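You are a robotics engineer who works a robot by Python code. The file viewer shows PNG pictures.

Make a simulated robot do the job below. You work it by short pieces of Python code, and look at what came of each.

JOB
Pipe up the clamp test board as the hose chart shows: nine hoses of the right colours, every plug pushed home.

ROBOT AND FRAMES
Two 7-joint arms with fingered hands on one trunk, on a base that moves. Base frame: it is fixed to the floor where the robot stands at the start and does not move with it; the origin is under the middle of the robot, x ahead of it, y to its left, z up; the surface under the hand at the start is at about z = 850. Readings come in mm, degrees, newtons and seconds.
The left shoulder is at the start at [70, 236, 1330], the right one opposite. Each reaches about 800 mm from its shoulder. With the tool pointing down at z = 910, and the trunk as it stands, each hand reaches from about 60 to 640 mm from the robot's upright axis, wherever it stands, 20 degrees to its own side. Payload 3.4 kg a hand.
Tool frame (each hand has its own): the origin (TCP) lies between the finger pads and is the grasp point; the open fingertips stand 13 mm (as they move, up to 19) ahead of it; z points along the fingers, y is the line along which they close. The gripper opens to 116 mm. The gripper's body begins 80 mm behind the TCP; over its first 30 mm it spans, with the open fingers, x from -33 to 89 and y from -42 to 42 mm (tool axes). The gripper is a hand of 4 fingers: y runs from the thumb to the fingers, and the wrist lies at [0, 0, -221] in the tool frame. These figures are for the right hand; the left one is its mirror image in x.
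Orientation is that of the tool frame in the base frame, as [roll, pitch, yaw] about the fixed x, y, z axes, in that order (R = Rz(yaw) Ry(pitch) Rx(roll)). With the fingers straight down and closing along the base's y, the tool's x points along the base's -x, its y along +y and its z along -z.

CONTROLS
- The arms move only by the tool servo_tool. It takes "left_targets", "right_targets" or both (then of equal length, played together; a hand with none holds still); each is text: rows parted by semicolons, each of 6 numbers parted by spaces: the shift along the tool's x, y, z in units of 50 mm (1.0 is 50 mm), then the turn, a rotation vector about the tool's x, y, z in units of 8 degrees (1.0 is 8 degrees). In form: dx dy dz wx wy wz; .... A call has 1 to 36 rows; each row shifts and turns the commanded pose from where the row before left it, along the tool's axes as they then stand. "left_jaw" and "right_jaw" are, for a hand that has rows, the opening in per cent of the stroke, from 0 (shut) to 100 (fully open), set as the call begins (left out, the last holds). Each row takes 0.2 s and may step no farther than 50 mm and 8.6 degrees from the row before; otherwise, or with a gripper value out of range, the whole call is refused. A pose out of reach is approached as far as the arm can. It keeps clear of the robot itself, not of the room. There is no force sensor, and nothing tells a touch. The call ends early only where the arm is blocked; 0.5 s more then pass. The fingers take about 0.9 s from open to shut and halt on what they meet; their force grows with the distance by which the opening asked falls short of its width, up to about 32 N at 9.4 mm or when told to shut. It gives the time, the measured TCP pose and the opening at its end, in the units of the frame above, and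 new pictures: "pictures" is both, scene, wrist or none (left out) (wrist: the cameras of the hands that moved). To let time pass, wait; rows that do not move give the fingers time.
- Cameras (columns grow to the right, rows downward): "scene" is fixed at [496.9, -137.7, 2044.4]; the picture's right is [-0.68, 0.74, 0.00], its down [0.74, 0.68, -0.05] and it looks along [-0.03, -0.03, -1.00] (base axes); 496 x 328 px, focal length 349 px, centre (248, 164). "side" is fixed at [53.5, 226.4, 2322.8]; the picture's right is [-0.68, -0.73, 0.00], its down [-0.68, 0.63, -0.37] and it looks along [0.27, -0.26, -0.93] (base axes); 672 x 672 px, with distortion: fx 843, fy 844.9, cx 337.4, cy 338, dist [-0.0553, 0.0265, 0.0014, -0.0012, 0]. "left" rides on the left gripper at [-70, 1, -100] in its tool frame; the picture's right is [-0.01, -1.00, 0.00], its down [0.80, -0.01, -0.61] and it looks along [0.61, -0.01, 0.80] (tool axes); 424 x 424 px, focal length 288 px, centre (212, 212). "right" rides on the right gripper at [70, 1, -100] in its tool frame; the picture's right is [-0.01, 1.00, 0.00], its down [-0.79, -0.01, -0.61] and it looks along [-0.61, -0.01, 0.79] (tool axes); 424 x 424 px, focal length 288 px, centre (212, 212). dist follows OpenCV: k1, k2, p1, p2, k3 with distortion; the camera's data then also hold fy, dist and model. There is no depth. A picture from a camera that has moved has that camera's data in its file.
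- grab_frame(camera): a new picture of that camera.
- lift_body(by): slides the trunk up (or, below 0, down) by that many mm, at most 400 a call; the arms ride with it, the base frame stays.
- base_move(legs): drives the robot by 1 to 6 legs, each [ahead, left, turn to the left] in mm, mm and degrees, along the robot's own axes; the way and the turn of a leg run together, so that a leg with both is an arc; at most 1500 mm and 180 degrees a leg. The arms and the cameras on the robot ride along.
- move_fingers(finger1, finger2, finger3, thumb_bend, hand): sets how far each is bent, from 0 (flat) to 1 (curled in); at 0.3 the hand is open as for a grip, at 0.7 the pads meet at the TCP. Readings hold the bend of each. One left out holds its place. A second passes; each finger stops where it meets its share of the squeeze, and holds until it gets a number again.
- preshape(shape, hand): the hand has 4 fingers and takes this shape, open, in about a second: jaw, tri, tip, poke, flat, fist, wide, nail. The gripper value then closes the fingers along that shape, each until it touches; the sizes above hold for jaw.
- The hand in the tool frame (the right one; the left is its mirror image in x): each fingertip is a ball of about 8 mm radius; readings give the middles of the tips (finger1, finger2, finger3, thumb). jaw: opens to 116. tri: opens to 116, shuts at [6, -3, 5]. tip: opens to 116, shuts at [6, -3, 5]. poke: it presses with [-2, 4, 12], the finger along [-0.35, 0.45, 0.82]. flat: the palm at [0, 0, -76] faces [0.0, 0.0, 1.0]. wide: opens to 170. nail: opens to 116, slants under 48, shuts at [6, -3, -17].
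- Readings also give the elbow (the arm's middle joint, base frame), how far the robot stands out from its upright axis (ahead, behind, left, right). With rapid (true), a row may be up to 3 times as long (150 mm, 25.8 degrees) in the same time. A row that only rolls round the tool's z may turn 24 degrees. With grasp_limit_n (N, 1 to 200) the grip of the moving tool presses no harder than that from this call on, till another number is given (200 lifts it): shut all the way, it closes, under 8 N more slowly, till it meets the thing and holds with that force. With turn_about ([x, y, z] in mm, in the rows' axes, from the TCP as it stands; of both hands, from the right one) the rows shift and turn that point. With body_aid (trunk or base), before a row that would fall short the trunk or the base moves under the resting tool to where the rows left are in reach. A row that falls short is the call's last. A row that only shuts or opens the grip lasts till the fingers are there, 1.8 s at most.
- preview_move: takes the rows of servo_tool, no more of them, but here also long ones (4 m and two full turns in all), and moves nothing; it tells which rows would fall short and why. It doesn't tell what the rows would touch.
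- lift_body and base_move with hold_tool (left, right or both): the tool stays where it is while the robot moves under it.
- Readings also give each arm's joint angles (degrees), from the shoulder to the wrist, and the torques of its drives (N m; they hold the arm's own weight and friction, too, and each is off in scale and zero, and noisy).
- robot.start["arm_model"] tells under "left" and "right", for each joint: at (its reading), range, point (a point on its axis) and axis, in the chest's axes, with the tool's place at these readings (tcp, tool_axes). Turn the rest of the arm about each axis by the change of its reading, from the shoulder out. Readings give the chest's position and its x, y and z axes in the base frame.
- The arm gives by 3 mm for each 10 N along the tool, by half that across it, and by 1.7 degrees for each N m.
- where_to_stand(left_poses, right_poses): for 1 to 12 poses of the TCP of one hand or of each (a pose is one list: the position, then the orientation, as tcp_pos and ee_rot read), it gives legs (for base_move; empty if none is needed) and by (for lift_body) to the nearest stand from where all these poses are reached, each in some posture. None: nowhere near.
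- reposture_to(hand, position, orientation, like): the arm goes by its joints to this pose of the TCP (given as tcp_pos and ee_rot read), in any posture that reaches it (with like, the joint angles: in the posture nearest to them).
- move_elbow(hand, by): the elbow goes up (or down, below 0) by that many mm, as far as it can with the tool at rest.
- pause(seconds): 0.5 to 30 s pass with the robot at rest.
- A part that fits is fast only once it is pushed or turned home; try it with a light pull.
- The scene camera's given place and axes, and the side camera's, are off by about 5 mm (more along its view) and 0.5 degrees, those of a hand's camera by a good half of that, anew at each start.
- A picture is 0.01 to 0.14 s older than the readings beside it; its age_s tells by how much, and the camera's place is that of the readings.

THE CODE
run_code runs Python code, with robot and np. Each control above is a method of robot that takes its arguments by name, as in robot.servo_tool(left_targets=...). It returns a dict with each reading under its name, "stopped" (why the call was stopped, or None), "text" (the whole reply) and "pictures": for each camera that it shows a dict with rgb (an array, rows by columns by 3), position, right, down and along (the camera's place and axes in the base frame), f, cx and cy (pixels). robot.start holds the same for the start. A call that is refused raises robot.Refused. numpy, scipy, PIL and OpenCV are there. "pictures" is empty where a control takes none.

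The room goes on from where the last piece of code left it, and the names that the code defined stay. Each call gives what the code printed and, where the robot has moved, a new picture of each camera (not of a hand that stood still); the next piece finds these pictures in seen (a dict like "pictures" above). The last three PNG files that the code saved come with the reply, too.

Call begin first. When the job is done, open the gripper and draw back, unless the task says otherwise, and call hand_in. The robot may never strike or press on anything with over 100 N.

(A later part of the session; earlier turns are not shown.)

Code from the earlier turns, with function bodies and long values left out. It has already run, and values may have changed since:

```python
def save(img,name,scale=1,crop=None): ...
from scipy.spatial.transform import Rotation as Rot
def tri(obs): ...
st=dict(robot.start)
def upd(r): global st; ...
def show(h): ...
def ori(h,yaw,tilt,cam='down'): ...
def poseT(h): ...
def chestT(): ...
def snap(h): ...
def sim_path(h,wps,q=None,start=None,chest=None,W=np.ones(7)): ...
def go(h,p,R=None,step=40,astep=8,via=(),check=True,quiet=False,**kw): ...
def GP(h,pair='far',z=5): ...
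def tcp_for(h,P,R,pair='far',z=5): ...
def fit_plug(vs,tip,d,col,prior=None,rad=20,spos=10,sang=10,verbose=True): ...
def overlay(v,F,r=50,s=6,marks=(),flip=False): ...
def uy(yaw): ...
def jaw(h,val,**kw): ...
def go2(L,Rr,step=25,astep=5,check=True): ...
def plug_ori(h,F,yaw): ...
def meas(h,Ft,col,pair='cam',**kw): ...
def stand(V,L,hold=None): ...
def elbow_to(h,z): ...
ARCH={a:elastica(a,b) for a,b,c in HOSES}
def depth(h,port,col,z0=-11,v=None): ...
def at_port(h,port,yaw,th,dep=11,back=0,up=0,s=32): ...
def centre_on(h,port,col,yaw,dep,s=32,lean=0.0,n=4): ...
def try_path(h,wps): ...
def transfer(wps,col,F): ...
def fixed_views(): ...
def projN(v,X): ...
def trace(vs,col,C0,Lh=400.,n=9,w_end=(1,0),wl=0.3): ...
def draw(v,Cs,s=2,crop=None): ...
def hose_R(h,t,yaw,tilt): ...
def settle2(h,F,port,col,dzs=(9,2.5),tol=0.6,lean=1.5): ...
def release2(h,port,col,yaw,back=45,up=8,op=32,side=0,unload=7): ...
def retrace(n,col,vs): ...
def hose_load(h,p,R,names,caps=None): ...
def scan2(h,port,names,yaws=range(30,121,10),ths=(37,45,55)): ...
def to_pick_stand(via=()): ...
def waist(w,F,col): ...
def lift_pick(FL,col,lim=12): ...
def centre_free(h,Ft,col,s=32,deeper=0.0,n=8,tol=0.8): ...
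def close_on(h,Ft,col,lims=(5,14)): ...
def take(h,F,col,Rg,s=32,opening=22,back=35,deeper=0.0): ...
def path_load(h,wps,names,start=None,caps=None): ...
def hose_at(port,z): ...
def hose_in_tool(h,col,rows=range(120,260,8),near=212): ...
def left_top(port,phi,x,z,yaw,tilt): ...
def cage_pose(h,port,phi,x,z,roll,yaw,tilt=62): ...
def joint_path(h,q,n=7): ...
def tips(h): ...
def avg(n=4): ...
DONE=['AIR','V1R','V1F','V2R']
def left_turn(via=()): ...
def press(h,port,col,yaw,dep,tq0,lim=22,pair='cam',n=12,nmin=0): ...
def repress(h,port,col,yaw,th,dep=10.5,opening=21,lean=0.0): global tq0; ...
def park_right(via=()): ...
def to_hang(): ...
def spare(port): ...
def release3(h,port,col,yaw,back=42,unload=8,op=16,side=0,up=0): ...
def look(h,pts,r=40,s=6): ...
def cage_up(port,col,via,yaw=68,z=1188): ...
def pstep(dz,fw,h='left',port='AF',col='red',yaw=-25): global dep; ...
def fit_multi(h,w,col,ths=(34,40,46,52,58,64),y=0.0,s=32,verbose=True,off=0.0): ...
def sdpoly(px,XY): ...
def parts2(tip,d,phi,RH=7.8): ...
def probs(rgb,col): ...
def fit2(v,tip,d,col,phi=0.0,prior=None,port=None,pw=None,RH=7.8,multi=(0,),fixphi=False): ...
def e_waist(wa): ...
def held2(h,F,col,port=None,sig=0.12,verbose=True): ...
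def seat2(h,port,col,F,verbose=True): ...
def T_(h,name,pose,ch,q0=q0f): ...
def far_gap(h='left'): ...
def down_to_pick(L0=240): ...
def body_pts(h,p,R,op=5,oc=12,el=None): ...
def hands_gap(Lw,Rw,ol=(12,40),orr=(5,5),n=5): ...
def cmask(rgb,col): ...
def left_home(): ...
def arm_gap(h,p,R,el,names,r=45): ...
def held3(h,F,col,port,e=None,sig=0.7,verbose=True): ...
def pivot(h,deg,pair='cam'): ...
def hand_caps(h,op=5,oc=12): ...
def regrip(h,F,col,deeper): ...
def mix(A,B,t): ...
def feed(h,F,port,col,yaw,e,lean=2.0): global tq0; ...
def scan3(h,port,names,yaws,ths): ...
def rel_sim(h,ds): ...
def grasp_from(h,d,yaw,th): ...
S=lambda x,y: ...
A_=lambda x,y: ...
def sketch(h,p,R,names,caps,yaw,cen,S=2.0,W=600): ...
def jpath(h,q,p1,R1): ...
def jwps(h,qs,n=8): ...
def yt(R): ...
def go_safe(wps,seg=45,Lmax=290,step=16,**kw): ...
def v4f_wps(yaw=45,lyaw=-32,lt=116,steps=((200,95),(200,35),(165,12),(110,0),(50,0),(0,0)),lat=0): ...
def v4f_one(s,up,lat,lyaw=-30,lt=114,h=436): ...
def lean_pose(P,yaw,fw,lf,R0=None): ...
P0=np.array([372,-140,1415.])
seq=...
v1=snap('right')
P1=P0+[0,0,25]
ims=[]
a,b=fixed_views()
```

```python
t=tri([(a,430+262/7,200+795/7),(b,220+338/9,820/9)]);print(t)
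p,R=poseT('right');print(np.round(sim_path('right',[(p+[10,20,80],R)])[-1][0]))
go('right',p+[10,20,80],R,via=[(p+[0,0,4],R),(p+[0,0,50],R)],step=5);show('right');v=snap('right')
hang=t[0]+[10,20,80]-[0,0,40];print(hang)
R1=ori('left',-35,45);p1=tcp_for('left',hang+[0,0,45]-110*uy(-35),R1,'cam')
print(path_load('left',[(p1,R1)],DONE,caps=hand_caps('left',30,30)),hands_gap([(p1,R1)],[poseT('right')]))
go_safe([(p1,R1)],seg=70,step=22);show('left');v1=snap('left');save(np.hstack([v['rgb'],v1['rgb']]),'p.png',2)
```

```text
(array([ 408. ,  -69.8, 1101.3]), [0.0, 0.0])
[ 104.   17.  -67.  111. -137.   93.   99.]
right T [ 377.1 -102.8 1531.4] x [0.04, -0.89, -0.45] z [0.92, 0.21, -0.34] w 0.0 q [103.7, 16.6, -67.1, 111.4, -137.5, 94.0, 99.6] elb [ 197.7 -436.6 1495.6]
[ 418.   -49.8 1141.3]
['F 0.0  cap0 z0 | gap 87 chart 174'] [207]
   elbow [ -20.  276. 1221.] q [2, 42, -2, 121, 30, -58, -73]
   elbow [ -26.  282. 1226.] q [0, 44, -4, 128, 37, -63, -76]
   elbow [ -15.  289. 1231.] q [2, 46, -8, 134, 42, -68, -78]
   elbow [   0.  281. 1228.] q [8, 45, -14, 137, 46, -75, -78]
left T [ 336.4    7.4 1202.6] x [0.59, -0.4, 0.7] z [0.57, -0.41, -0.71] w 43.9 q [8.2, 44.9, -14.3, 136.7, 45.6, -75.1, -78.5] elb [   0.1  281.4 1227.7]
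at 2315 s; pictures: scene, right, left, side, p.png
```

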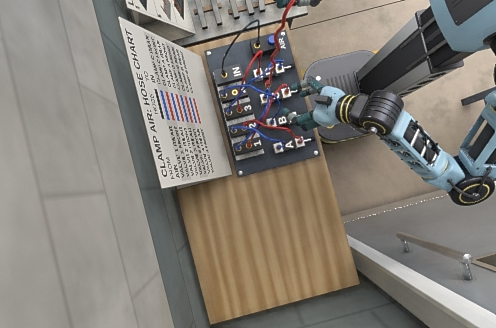

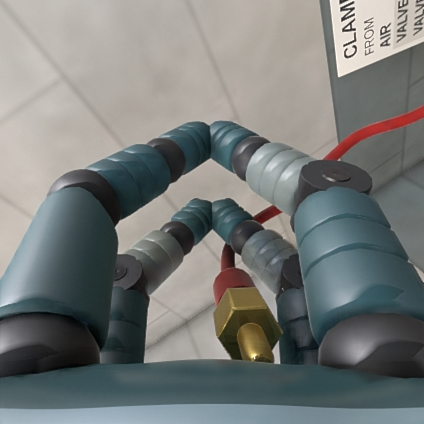

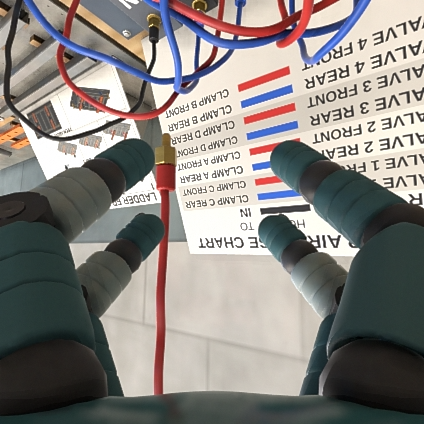

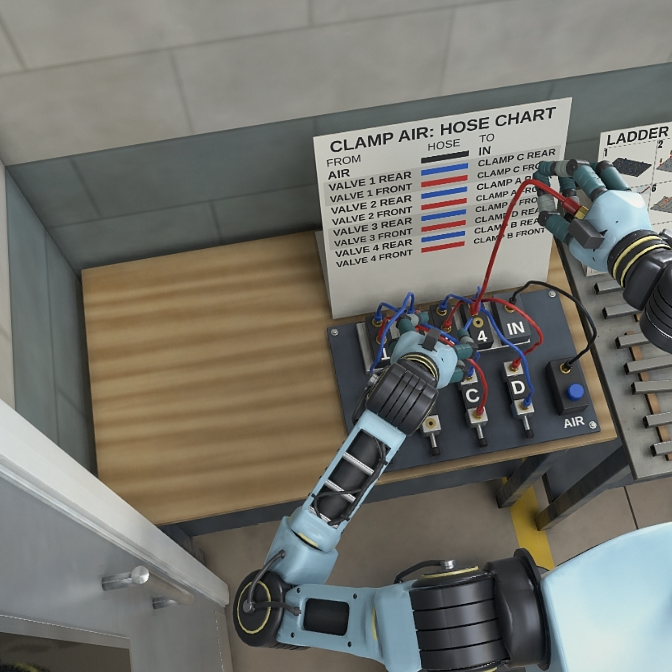

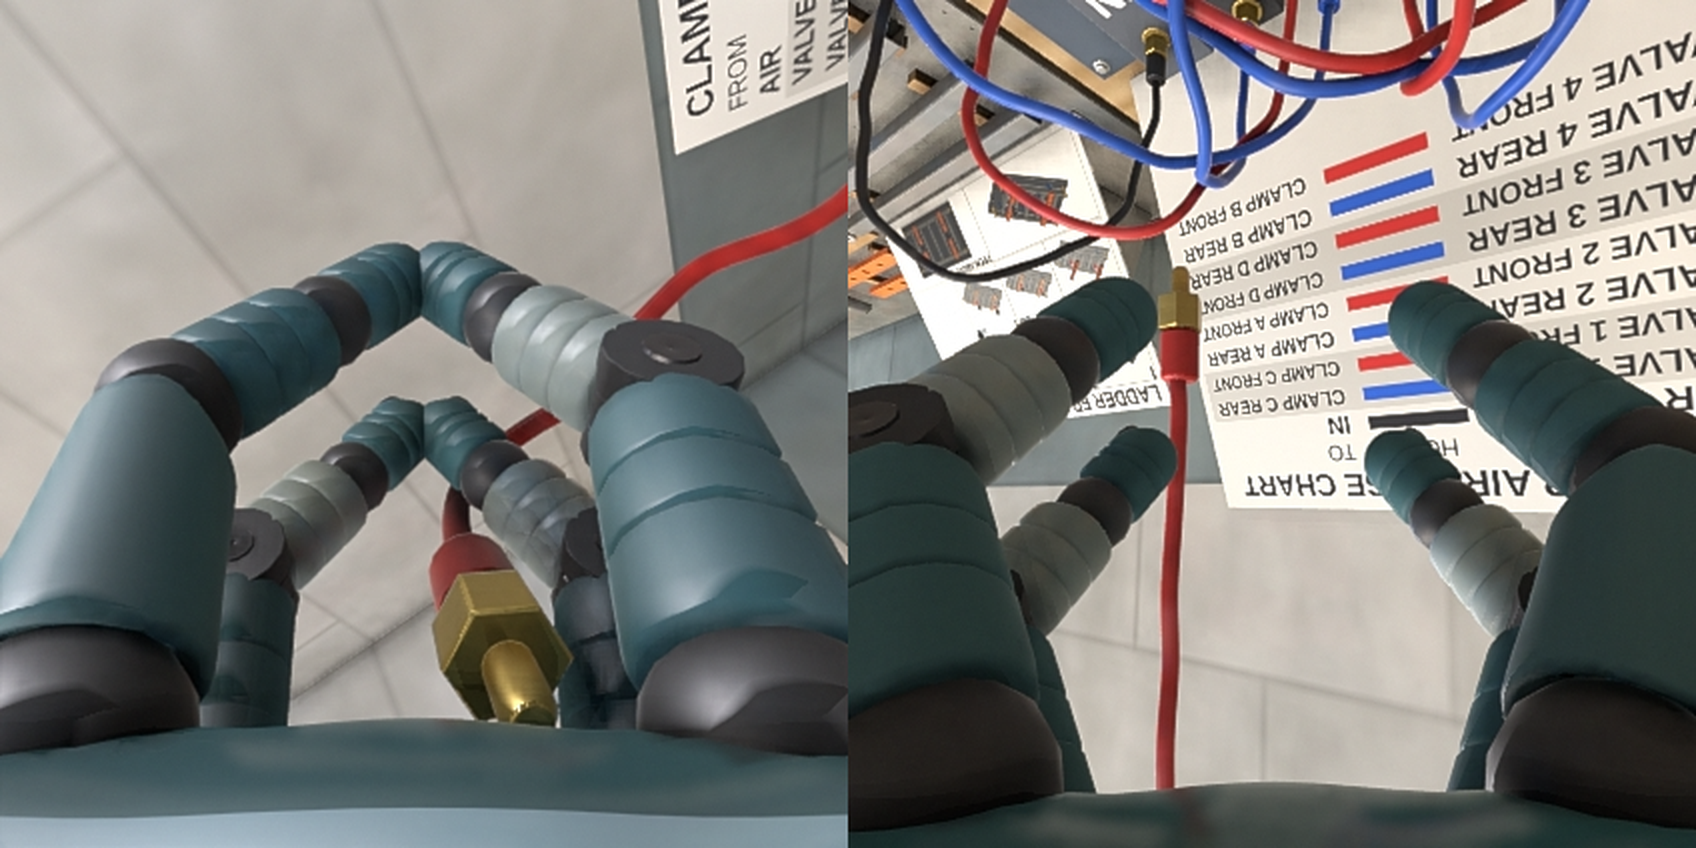

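```python
v1=snap('left');a,b=fixed_views()
t=tri([(v1,166,189.5),(a,474.5,310)]);print(t)
F=fit_plug([v1,a],t[0]-[0,0,42],[0,0,-1.],'red',rad=12,spos=8,sang=4);print(F['tip'],np.round(F['d'],3).tolist(),F['sc'])
save(np.hstack([overlay(v,F,40,6) for v in (v1,a)]),'p.png')
Rg=grasp_from('left',F['d'],-22,50);pg=F['tip']-32*F['d']-Rg@GP('left','cam',4.5)
print(path_load('left',[(pg-45*uy(-22),Rg),(pg,Rg)],DONE,caps=hand_caps('left',20,20)))
o=sim_path('left',[(pg-45*uy(-22),Rg),(pg,Rg)]);print(np.round(o[-1][0]),np.round(o[-1][1]))
```

```text
(array([ 380.2,  -62.4, 1180.9]), [0.3, 0.3])
[ 391.   -54.3 1139.5] [-0.05, 0.043, -0.998] [1.02, 0.74]
['F 0.0  cap0 z0 | gap 89 chart 262', 'F 0.0  cap0 z0 | gap 73 chart 223']
[ 24.  26. -34. 121.  19. -81. -66.] [  70.  197. 1199.]
at 2319 s; pictures: p.png
```

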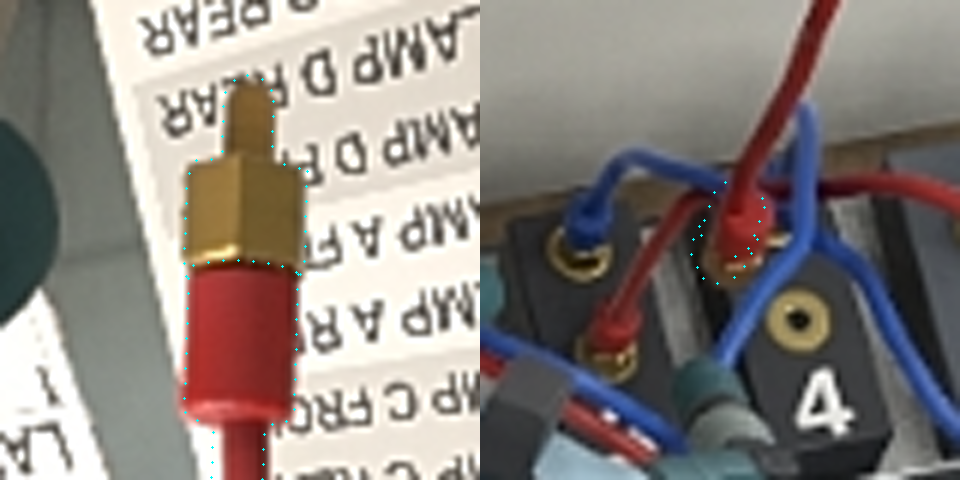

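```python
R1=ori('left',-12,48);go('left',tcp_for('left',F['tip']+[0,-3,36]-55*uy(-12),R1,'cam'),R1,step=18,astep=6,left_jaw=30);v2=snap('left')
F=fit_plug([v1,v2],F['tip'],[0,0,-1.],'red',rad=12,spos=8,sang=4);print(F['tip'],np.round(F['d'],3).tolist(),F['sc'])
ims=[overlay(v,F,55,4) for v in (v1,v2)];save(np.hstack(ims),'q.png');assert min(F['sc'])>0.8
FL,ims=take('left',F,'red',grasp_from('left',F['d'],-15,50),opening=22,deeper=0.6);show('left')
save(np.hstack(ims),'p.png');save(snap('right')['rgb'],'r.png')
```

```text
[ 411.   -72.  1131.6] [-0.055, 0.01, -0.998] [1.21, 0.83]
  along -3.8 toward cam 7.0 y -0.4  swing 0.8 [1.08]
  along -1.1 toward cam 2.2 y 0.3  swing 0.5 [1.08]
  along -0.7 toward cam 1.5 y -0.3  swing 0.3 [1.06]
  along -0.2 toward cam 0.6 y -0.7  swing 0.1 [1.08]
  grip 5 [0.66, 0.72, 0.7, 0.67] [[-19.5, 12.5, 4.0], [19.5, 4.7, 4.4], [19.0, -6.4, 3.7], [-18.5, -11.4, 4.0]]
  in hand: s 31.7  beyond pads -1.3  y 0.7  th 45.4  side lean 0.1  width 5.9 sc [1.07]
     hex -23
     waist 12.0
  grip 14 [0.67, 0.72, 0.71, 0.67] [[-19.5, 12.5, 4.0], [19.0, 3.5, 4.3], [18.9, -5.1, 3.9], [-17.9, -10.7, 3.5]]
  in hand: s 31.8  beyond pads -1.7  y 0.4  th 45.2  side lean -0.6  width 5.8 sc [1.07]
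     hex -23
     waist 11.4
left T [ 398.   -64.4 1190. ] x [0.66, -0.18, 0.73] z [0.7, -0.19, -0.69] w 5.8 q [23.0, 22.4, -35.9, 123.2, 10.9, -85.0, -58.4] elb [  67.5  181.4 1187.5]
at 2344 s; pictures: scene, left, side, q.png, p.png, r.png
```

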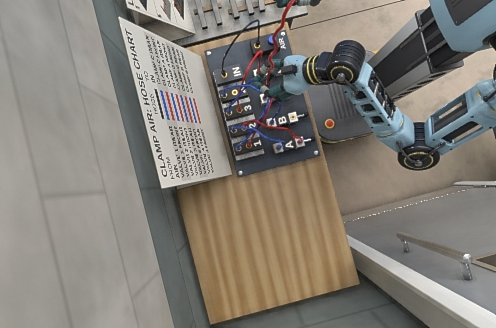

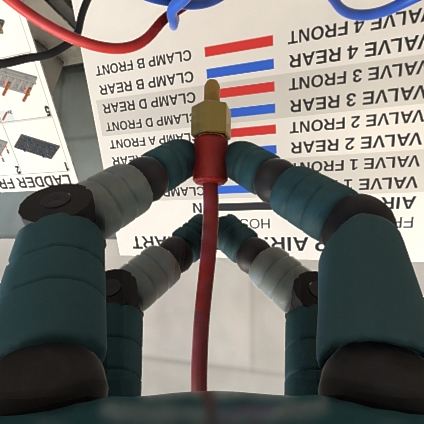

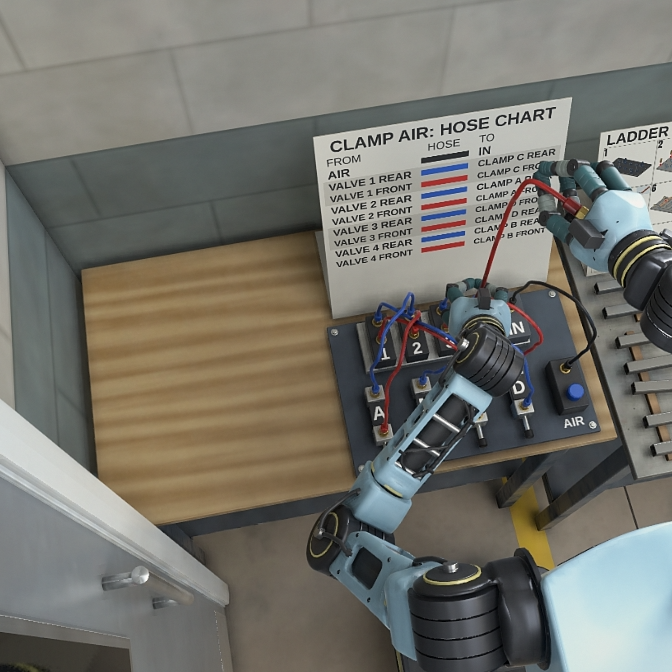

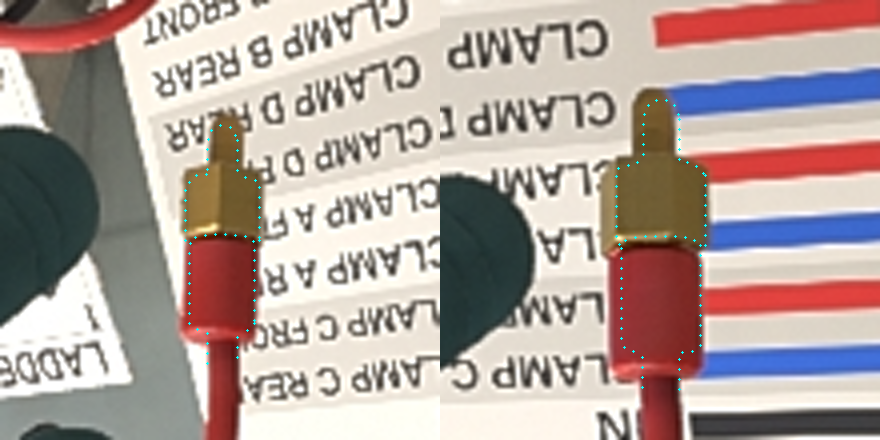

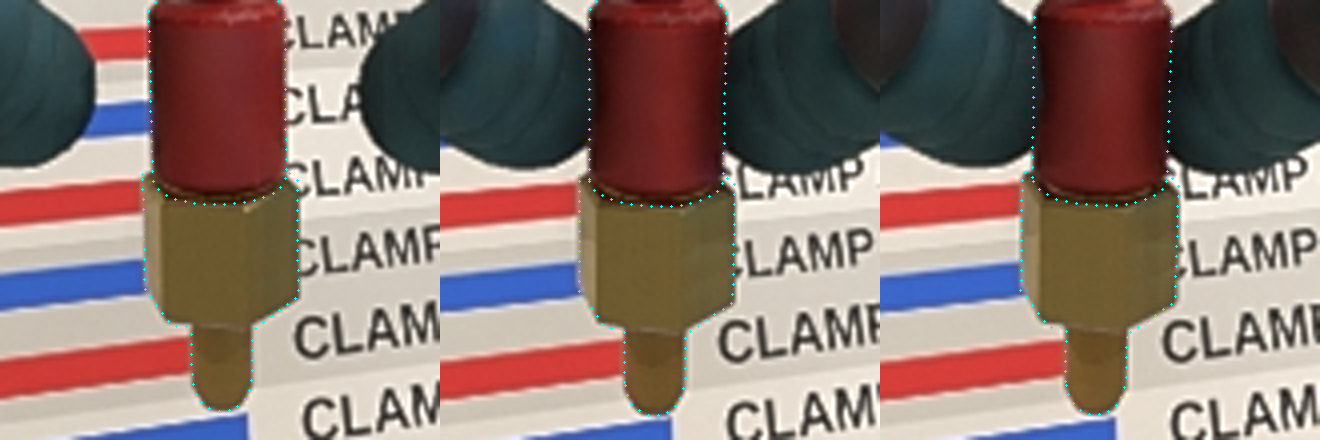

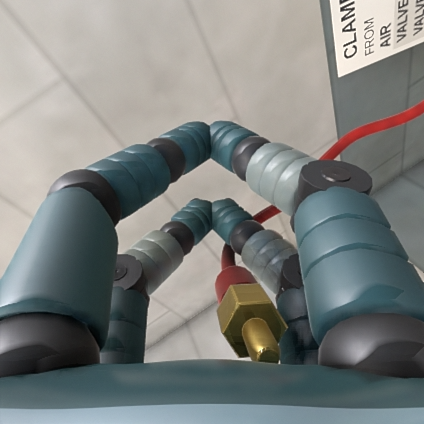

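```python
pr,Rr=poseT('right');pl,Rl=poseT('left');Rl2=plug_ori('left',FL,-25)
Lw=[(tcp_for('left',P_,R_,'cam',4),R_) for P_,R_ in (([388,-48,1270],Rl),([390,-35,1385],Rl2),([390,-35,1385],Rl2),([390,-35,1385],Rl2))]
Rw=[(np.array(P_,float),Rr) for P_ in ([385,-215,1545],[398,-290,1500],[405,-272,1360],[405,-220,1250])]
ch=[-135,-200,1420]
for h,W in (('left',Lw),('right',Rw)):
    p,R=poseT(h);d=np.array(ch)-chestT()[0];o=sim_path(h,[(p-d,R)]);q=o[-1][0];print(h,np.round(q))
    o=sim_path(h,W,q=q,chest=ch);print([(np.round(q).astype(int).tolist(),np.round(e).astype(int).tolist()) for q,e,_ in o][::4],max(x[2] for x in o))
print(hands_gap(Lw,Rw,ol=(5,12)))
```

```text
left [ 20.  30. -27. 124.  20. -81. -63.]
[([22, 30, -26, 125, 21, -83, -63], [51, 159, 1204]), ([31, 29, -23, 127, 28, -94, -64], [84, 156, 1223]), ([42, 28, -18, 124, 38, -102, -68], [120, 152, 1253]), ([54, 26, -15, 117, 48, -109, -73], [154, 145, 1295])] 8.279975776631235e-07
right [ 106.    5.  -70.   99. -140.   92.  100.]
[([105, 8, -69, 101, -139, 92, 99], [190, -454, 1503]), ([103, 20, -66, 110, -136, 91, 96], [183, -510, 1493]), ([99, 33, -63, 118, -134, 87, 92], [165, -567, 1470]), ([92, 44, -63, 125, -137, 81, 91], [140, -610, 1439]), ([85, 45, -69, 129, -147, 78, 97], [138, -614, 1411]), ([78, 45, -75, 130, -159, 75, 101], [136, -613, 1383]), ([75, 40, -83, 127, -164, 74, 108], [147, -593, 1363]), ([82, 33, -100, 122, -164, 74, 122], [167, -566, 1380])] 43.4445462705601
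[142, 172, 172, 154]
at 2344 s; pictures: none, as the robot has not moved
```

```python
def rolled(yaw,tilt,lf):
    return Rot.from_rotvec(-np.radians(lf)*uy(yaw)).as_matrix()@ori('right',yaw,tilt)
Rw=[(np.array([385,-215,1545.]),Rr),(np.array([398,-290,1495.]),rolled(48,52,45)),(np.array([405,-272,1360.]),rolled(52,52,32)),(np.array([405,-225,1250.]),rolled(55,52,25))]
Lw=[(tcp_for('left',P_,R_,'cam',4),R_) for P_,R_ in (([388,-48,1270],Rl),([390,-35,1375],Rl2),([390,-35,1375],Rl2),([390,-35,1375],Rl2))]
stand(-135,-200,'both');elbow_to('left',st['left_elbow'][2]+40);show('left');show('right')
o=sim_path('right',Rw);print([(np.round(q).astype(int).tolist()) for q,e,_ in o][::4],max(x[2] for x in o))
ims=[snap('right')['rgb']]
for i in (0,1):
    go2([Lw[i]],[Rw[i]],step=9,astep=3);ims.append(snap('right')['rgb']);w,FL=meas('left',FL,'red','cam');print(waist(w,FL,'red'));show('left')
save(np.hstack(ims),'p.png',1.5)
```

```text
stand [-134.9 -199.2 1420.5]
left T [ 397.8  -61.7 1189.6] x [0.66, -0.17, 0.73] z [0.7, -0.18, -0.69] w 5.8 q [27.7, 41.2, -37.3, 124.9, 24.8, -76.3, -51.7] elb [  57.3  201.7 1237.9]
right T [ 378.1 -102.  1531.1] x [0.04, -0.89, -0.45] z [0.92, 0.21, -0.34] w 0.0 q [105.8, 5.1, -69.8, 99.2, -140.2, 92.4, 100.3] elb [ 188.8 -439.1 1505. ]
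[[105, 8, -69, 101, -140, 92, 99], [103, 20, -65, 110, -136, 91, 95], [98, 32, -61, 116, -131, 87, 92], [90, 44, -57, 120, -124, 80, 90], [83, 46, -58, 123, -126, 74, 93], [75, 48, -61, 124, -129, 66, 95], [68, 47, -64, 122, -134, 60, 98], [62, 43, -68, 118, -140, 54, 99]] 9.436259145015253e-07
  in hand: s 31.6  beyond pads -2.0  y 0.5  th 44.7  side lean -0.2  width 5.8 sc [1.07]
     hex -22
11.3
left T [ 398.2  -51.1 1288.1] x [0.66, -0.17, 0.73] z [0.7, -0.18, -0.69] w 5.8 q [40.2, 40.4, -31.3, 127.7, 37.3, -90.2, -53.5] elb [  97.3  201.4 1268. ]
  in hand: s 31.7  beyond pads -1.9  y 0.3  th 44.0  side lean -0.7  width 5.8 sc [1.1]
     hex -21
11.3
left T [ 398.6  -39.6 1390.7] x [0.64, -0.29, 0.71] z [0.64, -0.31, -0.71] w 5.8 q [56.2, 37.9, -23.2, 119.1, 57.3, -99.8, -66.1] elb [ 135.5  191.  1320.5]
at 2357 s; pictures: scene, right, left, side, p.png
```

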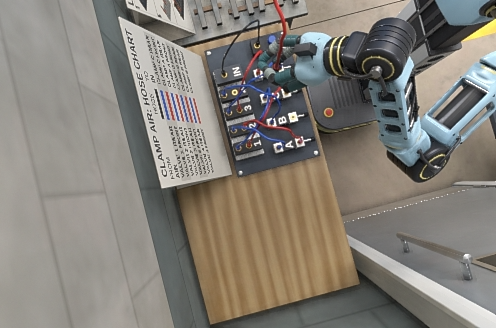

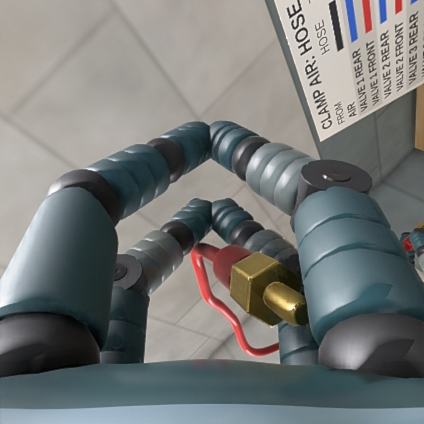

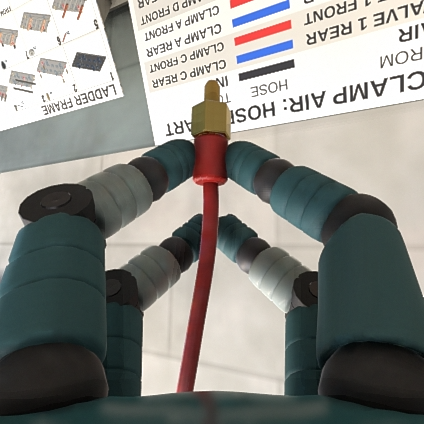

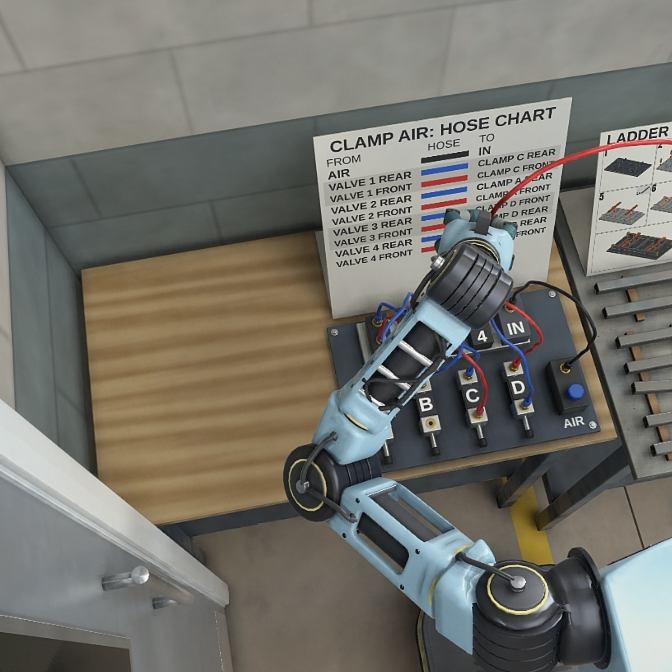

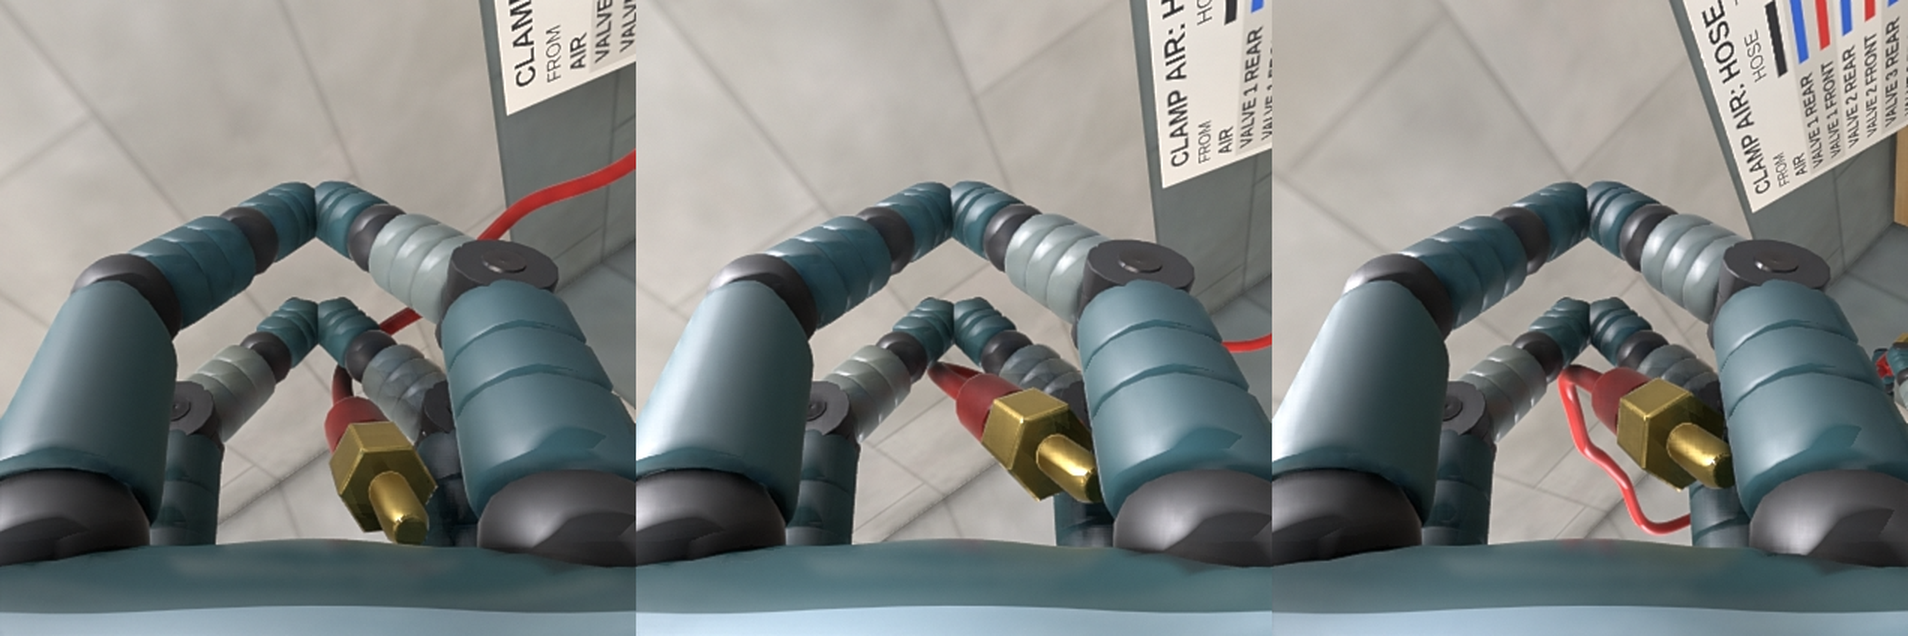

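```python
ims=[]
for i in (2,3):
    go('right',*Rw[i],step=9,astep=3);ims.append(snap('right')['rgb']);w,FL=meas('left',FL,'red','cam');print(waist(w,FL,'red'))
show('right');save(np.hstack(ims),'p.png',2)
```

```text
in hand: s 31.7  beyond pads -1.8  y 0.3  th 44.8  side lean -0.9  width 5.8 sc [1.13]
     hex -23
11.3
  in hand: s 31.8  beyond pads -1.6  y 0.1  th 46.0  side lean -1.3  width 5.9 sc [1.15]
     hex -23
11.2
right T [ 404.4 -225.1 1250.3] x [-0.08, -0.7, -0.71] z [0.67, 0.5, -0.56] w 0.0 q [61.7, 43.1, -68.4, 119.2, -141.4, 54.6, 100.5] elb [ 122.7 -606.6 1323.1]
at 2367 s; pictures: scene, right, side, p.png
```

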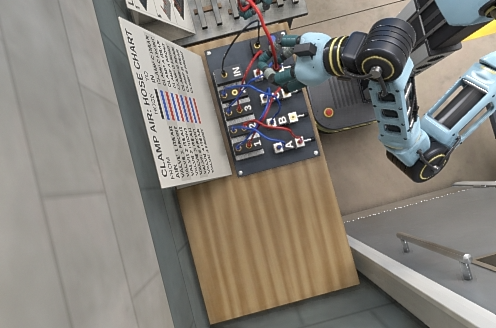

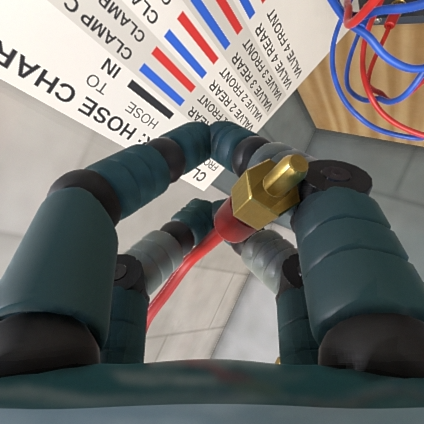

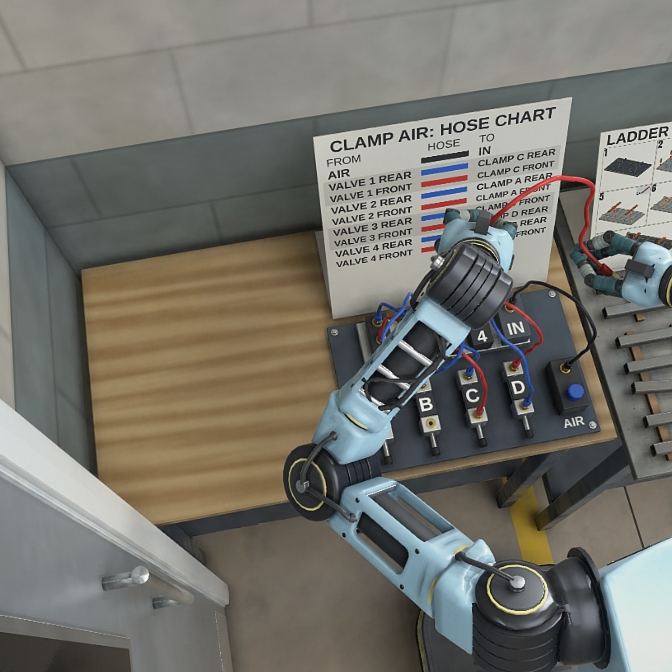

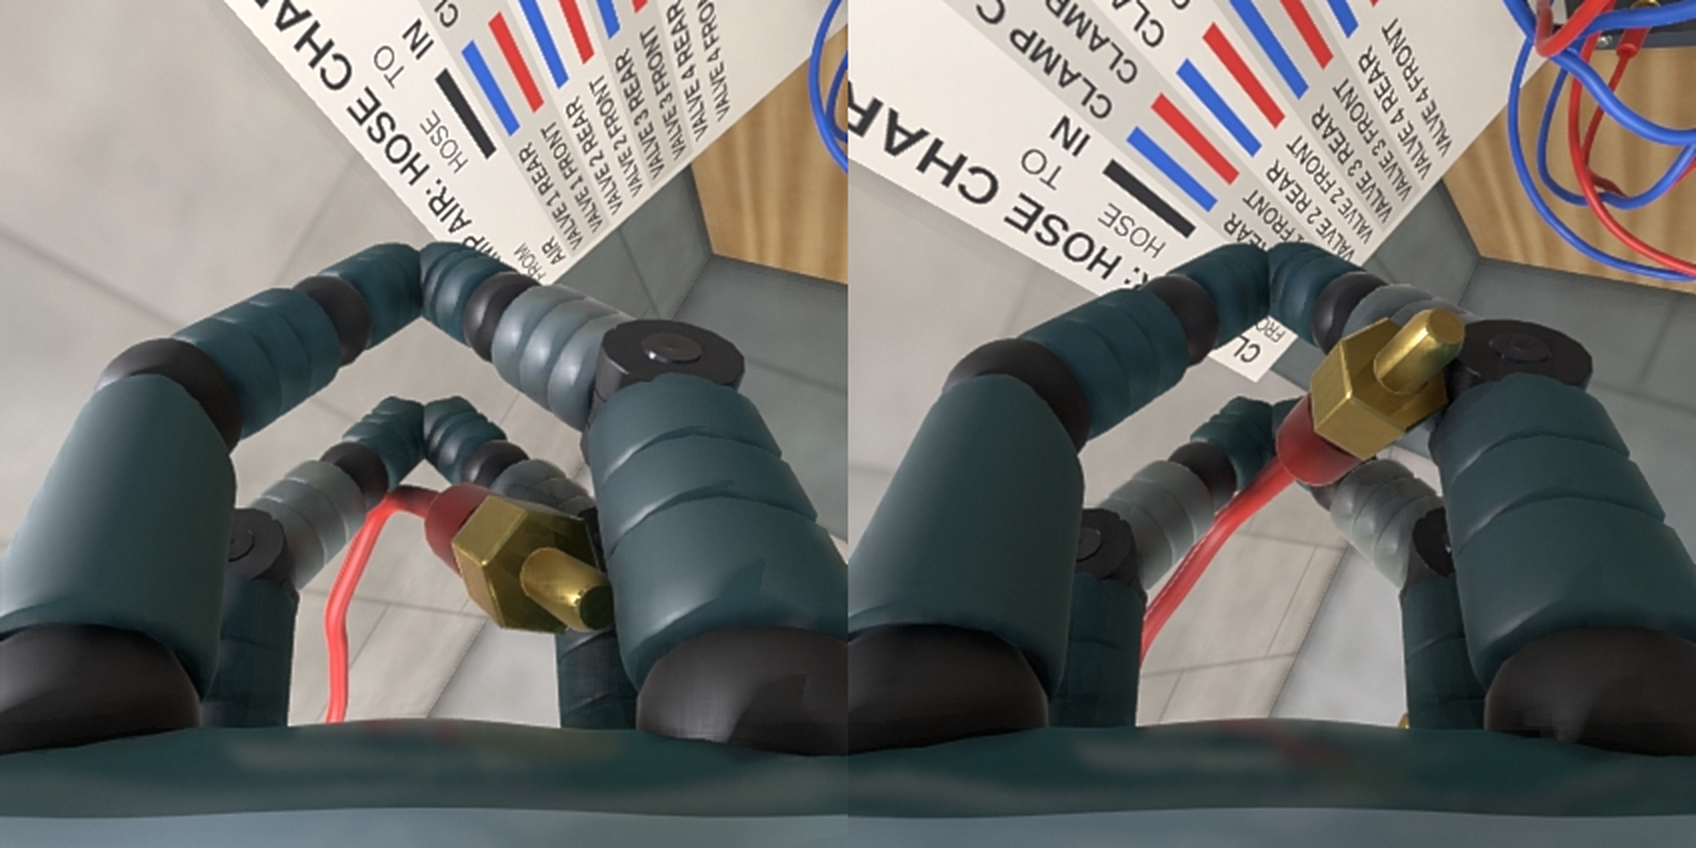

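```python
pl,Rl=poseT('left');R1=ori('right',55,52)
wp=(np.array([410,-175,1225.]),R1);print(hands_gap([(pl+[0,0,32],Rl)],[wp],orr=(38,38)),path_load('right',[wp],DONE))
go2([(pl+[0,0,32],Rl)],[wp],step=7,astep=3);v1=snap('right')
jaw('right',55);upd(robot.pause(seconds=1));v2=snap('right')
go('right',wp[0]-75*uy(55)+[0,0,5],R1,step=10);upd(robot.pause(seconds=3));v3=snap('right');show('right');show('left')
w,FL=meas('left',FL,'red','cam');print(waist(w,FL,'red'))
save(np.hstack([v1['rgb'],v2['rgb'],v3['rgb']]),'p.png',1.5)
```

```text
[144] ['F 0.0  cap0 z0 | gap 99 chart 234']
  jaw 55 63.7 [0.48, 0.48, 0.48, 0.48] [[18.6, 40.1, 5.3], [-19.0, 40.5, 4.4], [-18.9, -40.0, 4.9], [18.8, -39.6, 4.1]]
right T [ 365.4 -237.6 1229.4] x [-0.36, -0.51, -0.79] z [0.45, 0.64, -0.62] w 64.3 q [56.0, 49.8, -62.6, 119.0, -115.7, 48.7, 98.6] elb [  94.5 -631.3 1325.3]
left T [ 399.6  -39.6 1422.7] x [0.64, -0.3, 0.71] z [0.64, -0.31, -0.7] w 5.9 q [63.4, 38.1, -25.4, 115.8, 60.8, -101.5, -64.9] elb [ 147.5  193.1 1345.1]
  in hand: s 31.8  beyond pads -1.6  y 0.2  th 45.6  side lean -1.2  width 5.9 sc [1.11]
     hex -22
11.3
at 2379 s; pictures: scene, right, left, side, p.png
```

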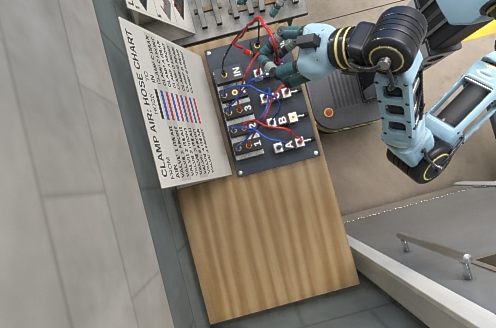

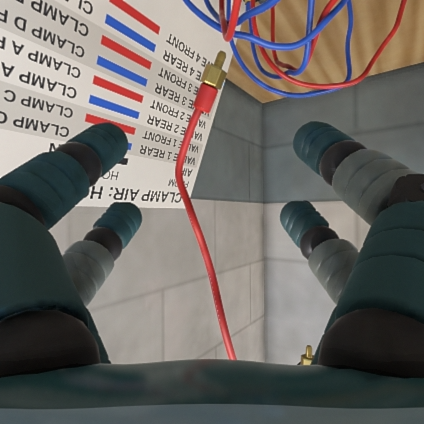

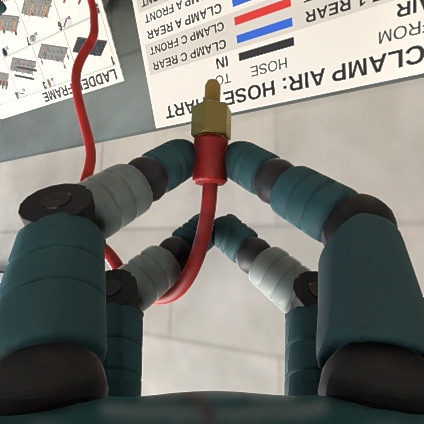

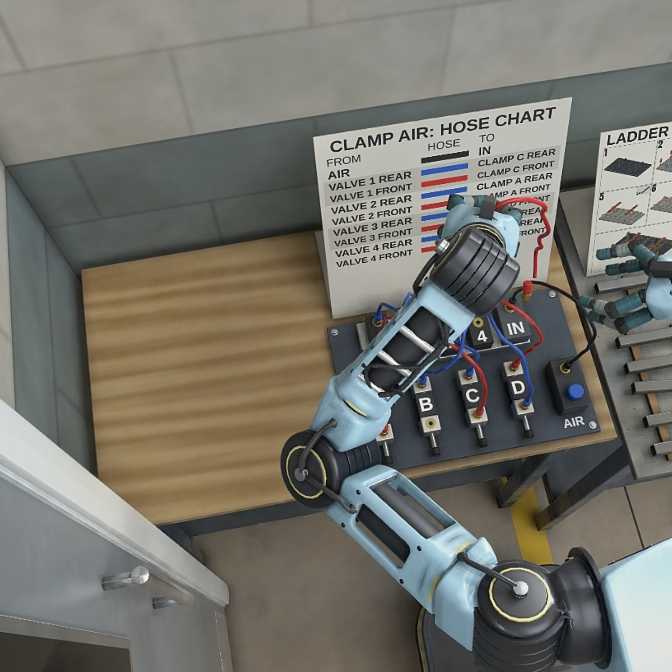

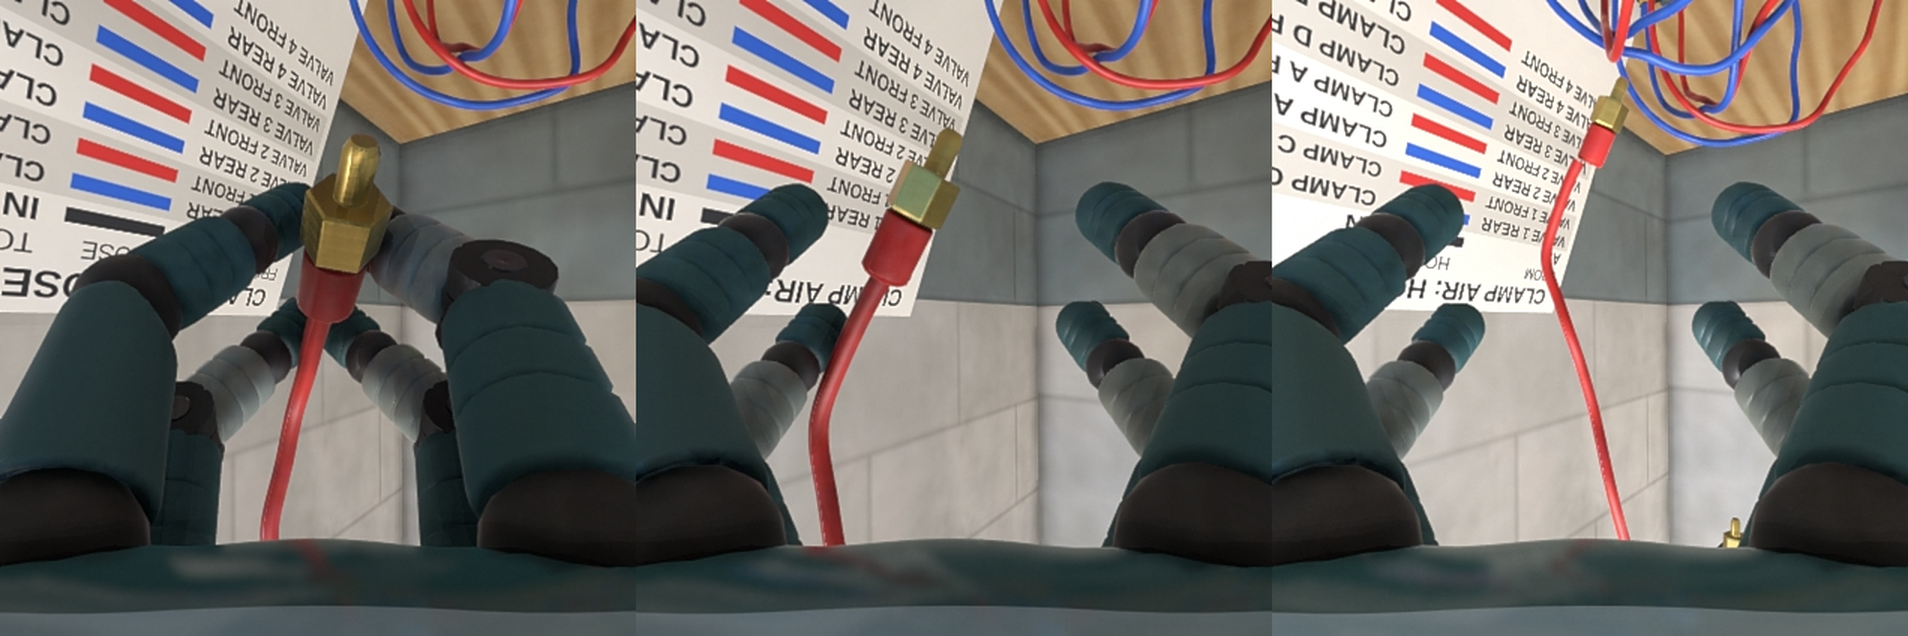

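```python
a,b=fixed_views();vr=snap('right')
old=ARCH['AIR'].copy();C=trace([a,b],'black',old,w_end=(1,1));print(np.round(C[::3]).tolist())
save(np.hstack([draw(a,[C],3,(460,230,672,430))[:600,:600],draw(b,[C],6,(200,0,300,100))[:600,:600]]),'p.png')
```

```text
[[354.0, -267.0, 931.0], [350.0, -266.0, 961.0], [346.0, -270.0, 991.0], [349.0, -278.0, 1023.0], [354.0, -278.0, 1053.0], [363.0, -269.0, 1080.0], [382.0, -256.0, 1097.0], [406.0, -243.0, 1098.0], [430.0, -230.0, 1083.0], [451.0, -218.0, 1063.0], [467.0, -209.0, 1040.0], [478.0, -202.0, 1012.0], [483.0, -197.0, 981.0], [484.0, -195.0, 951.0]]
at 2383 s; pictures: p.png
```

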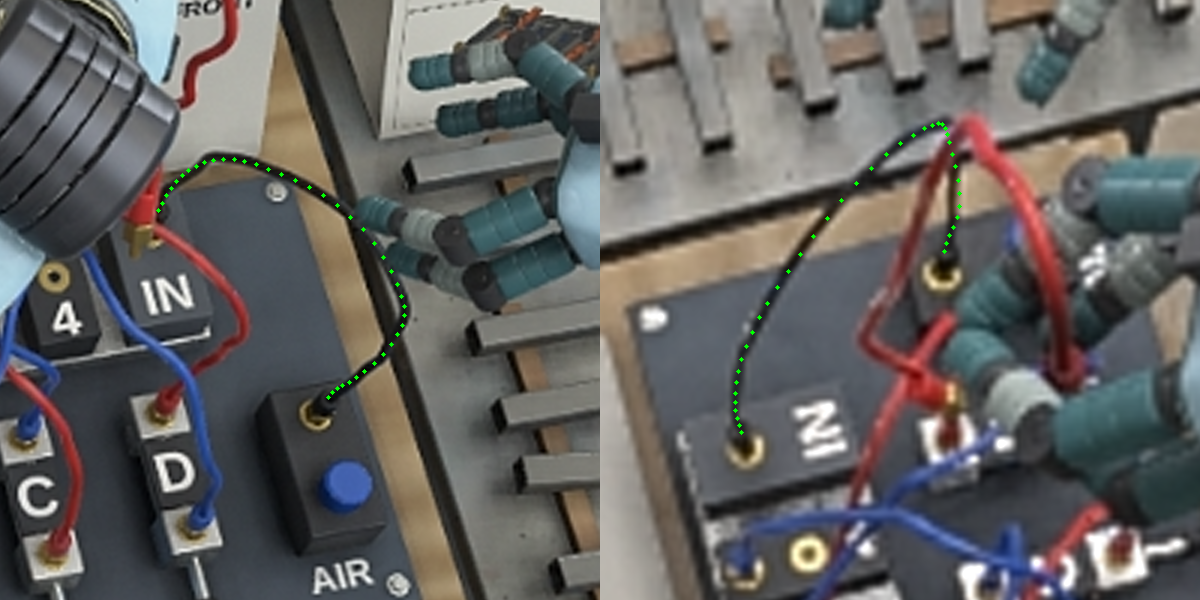

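```python
ARCH['AIR']=C
for th in (42,46,50,54):
    print('th',th)
    for yaw in (42,46,50,54,58):
        p,R=at_port('right','V4F',yaw,th,dep=13);row=[]
        for n in ('AIR','V3F','V4R','V3R'):
            w_,m_,_=hose_load('right',p,R,[n],hand_caps('right',5,12));row.append('%s %d (%.1fN cap%d z%d)'%(n,m_,w_[0],w_[2],w_[3]))
        w_,m_,_=hose_load('right',p,R,['V4R'],hand_caps('right',5,17));
        print('  ',yaw,' | '.join(row))
```

```text
th 42
   42 AIR 0 (0.0N cap18 z1098) | V3F -20 (0.3N cap18 z1066) | V4R -1 (2.3N cap10 z960) | V3R 23 (0.0N cap0 z0)
   46 AIR -8 (0.1N cap18 z1099) | V3F -14 (0.2N cap18 z1066) | V4R 0 (2.1N cap10 z960) | V3R 28 (0.0N cap0 z0)
   50 AIR -17 (0.2N cap18 z1099) | V3F -7 (0.1N cap18 z1066) | V4R -1 (1.7N cap10 z960) | V3R 28 (0.0N cap0 z0)
   54 AIR -25 (0.3N cap18 z1099) | V3F 0 (0.0N cap18 z1066) | V4R -1 (1.3N cap10 z960) | V3R 28 (0.0N cap0 z0)
   58 AIR -32 (0.4N cap18 z1099) | V3F 5 (0.0N cap0 z0) | V4R -2 (1.0N cap10 z970) | V3R 28 (0.0N cap0 z0)
th 46
   42 AIR -2 (0.1N cap18 z1094) | V3F -21 (0.3N cap18 z1053) | V4R 1 (0.6N cap10 z960) | V3R 25 (0.0N cap0 z0)
   46 AIR -12 (0.2N cap18 z1094) | V3F -14 (0.2N cap18 z1053) | V4R 0 (0.6N cap10 z960) | V3R 30 (0.0N cap0 z0)
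   50 AIR -22 (0.3N cap18 z1095) | V3F -7 (0.1N cap18 z1053) | V4R 0 (0.5N cap10 z960) | V3R 30 (0.0N cap0 z0)
   54 AIR -32 (0.4N cap18 z1096) | V3F 0 (0.0N cap18 z1057) | V4R 0 (0.4N cap10 z970) | V3R 30 (0.0N cap0 z0)
   58 AIR -39 (0.5N cap18 z1098) | V3F 7 (0.0N cap0 z0) | V4R 0 (0.5N cap10 z970) | V3R 31 (0.0N cap0 z0)
th 50
   42 AIR -4 (0.1N cap18 z1086) | V3F -21 (0.3N cap18 z1043) | V4R 3 (0.0N cap0 z0) | V3R 27 (0.0N cap0 z0)
   46 AIR -15 (0.2N cap18 z1086) | V3F -14 (0.2N cap18 z1043) | V4R 2 (0.0N cap0 z0) | V3R 32 (0.0N cap0 z0)
   50 AIR -26 (0.3N cap18 z1086) | V3F -6 (0.1N cap18 z1043) | V4R 2 (0.0N cap0 z0) | V3R 32 (0.0N cap0 z0)
   54 AIR -37 (0.4N cap18 z1088) | V3F 0 (0.0N cap18 z1043) | V4R 2 (0.0N cap0 z0) | V3R 32 (0.0N cap0 z0)
   58 AIR -33 (0.4N cap18 z1090) | V3F 8 (0.0N cap0 z0) | V4R 1 (0.0N cap10 z970) | V3R 32 (0.0N cap0 z0)
th 54
   42 AIR -5 (0.1N cap18 z1077) | V3F -21 (0.3N cap18 z1029) | V4R 4 (0.0N cap0 z0) | V3R 29 (0.0N cap0 z0)
   46 AIR -17 (0.2N cap18 z1077) | V3F -13 (0.2N cap18 z1029) | V4R 4 (0.0N cap0 z0) | V3R 34 (0.0N cap0 z0)
   50 AIR -29 (0.4N cap18 z1077) | V3F -6 (0.1N cap18 z1029) | V4R 4 (0.0N cap0 z0) | V3R 34 (0.0N cap0 z0)
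   54 AIR -39 (0.5N cap18 z1079) | V3F 1 (0.0N cap18 z1032) | V4R 4 (0.0N cap0 z0) | V3R 34 (0.0N cap0 z0)
   58 AIR -28 (1.0N cap5 z957) | V3F 7 (0.0N cap0 z0) | V4R 3 (0.0N cap0 z0) | V3R 34 (0.0N cap0 z0)
at 2383 s; pictures: none, as the robot has not moved
```

```python
v1=snap('right');a,b=fixed_views()
t1=tri([(v1,222,52),(b,200+(952-600)/6,385/6)]);t2=tri([(v1,200.5,110),(b,200+(912-600)/6,385/6)]);print(t1,t2)
t2=tri([(v1,200.5,110),(a,460+145/3,230+185/3)]);print(t2)
R1=ori('right',22,45);p1=tcp_for('right',t2[0]+[0,0,0]-75*uy(22),R1,'cam')
print(p1,path_load('right',[(p1,R1)],DONE,caps=hand_caps('right',35,35)),hands_gap([poseT('left')],[(p1,R1)]))
o=sim_path('right',[(p1,R1)]);print(np.round(o[-1][0]),np.round(o[-1][1]))
```

```text
(array([ 401.7, -144.3, 1116.4]), [15.5, 15.5]) (array([ 423.6, -139.2, 1153.7]), [17.8, 17.8])
(array([ 430. , -137.9, 1146.3]), [15.2, 15.2])
[ 369.6 -162.3 1163.3] ['F 0.0  cap0 z0 | gap 60 chart 238'] [156]
[  52.   20.  -71.  109. -160.   78.  146.] [ 140. -508. 1264.]
at 2387 s; pictures: none, as the robot has not moved
```

```python
ims=[]
for i in range(3):
    upd(robot.pause(seconds=1.3));v1=snap('right');ims.append(v1['rgb'][0:200,120:320])
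a,b=fixed_views();save(np.hstack(ims),'p.png',3);save(np.hstack([a['rgb'][250:330,490:570],b['rgb'][10:90,215:295]]),'q.png',9)
print(v1['position'],v1['p'],poseT('right')[0])
```

```text
[ 296.9 -334.4 1240.8] [ 365.3 -237.6 1230.4] [ 365.4 -237.6 1229.4]
at 2395 s; pictures: scene, side, p.png, q.png
```

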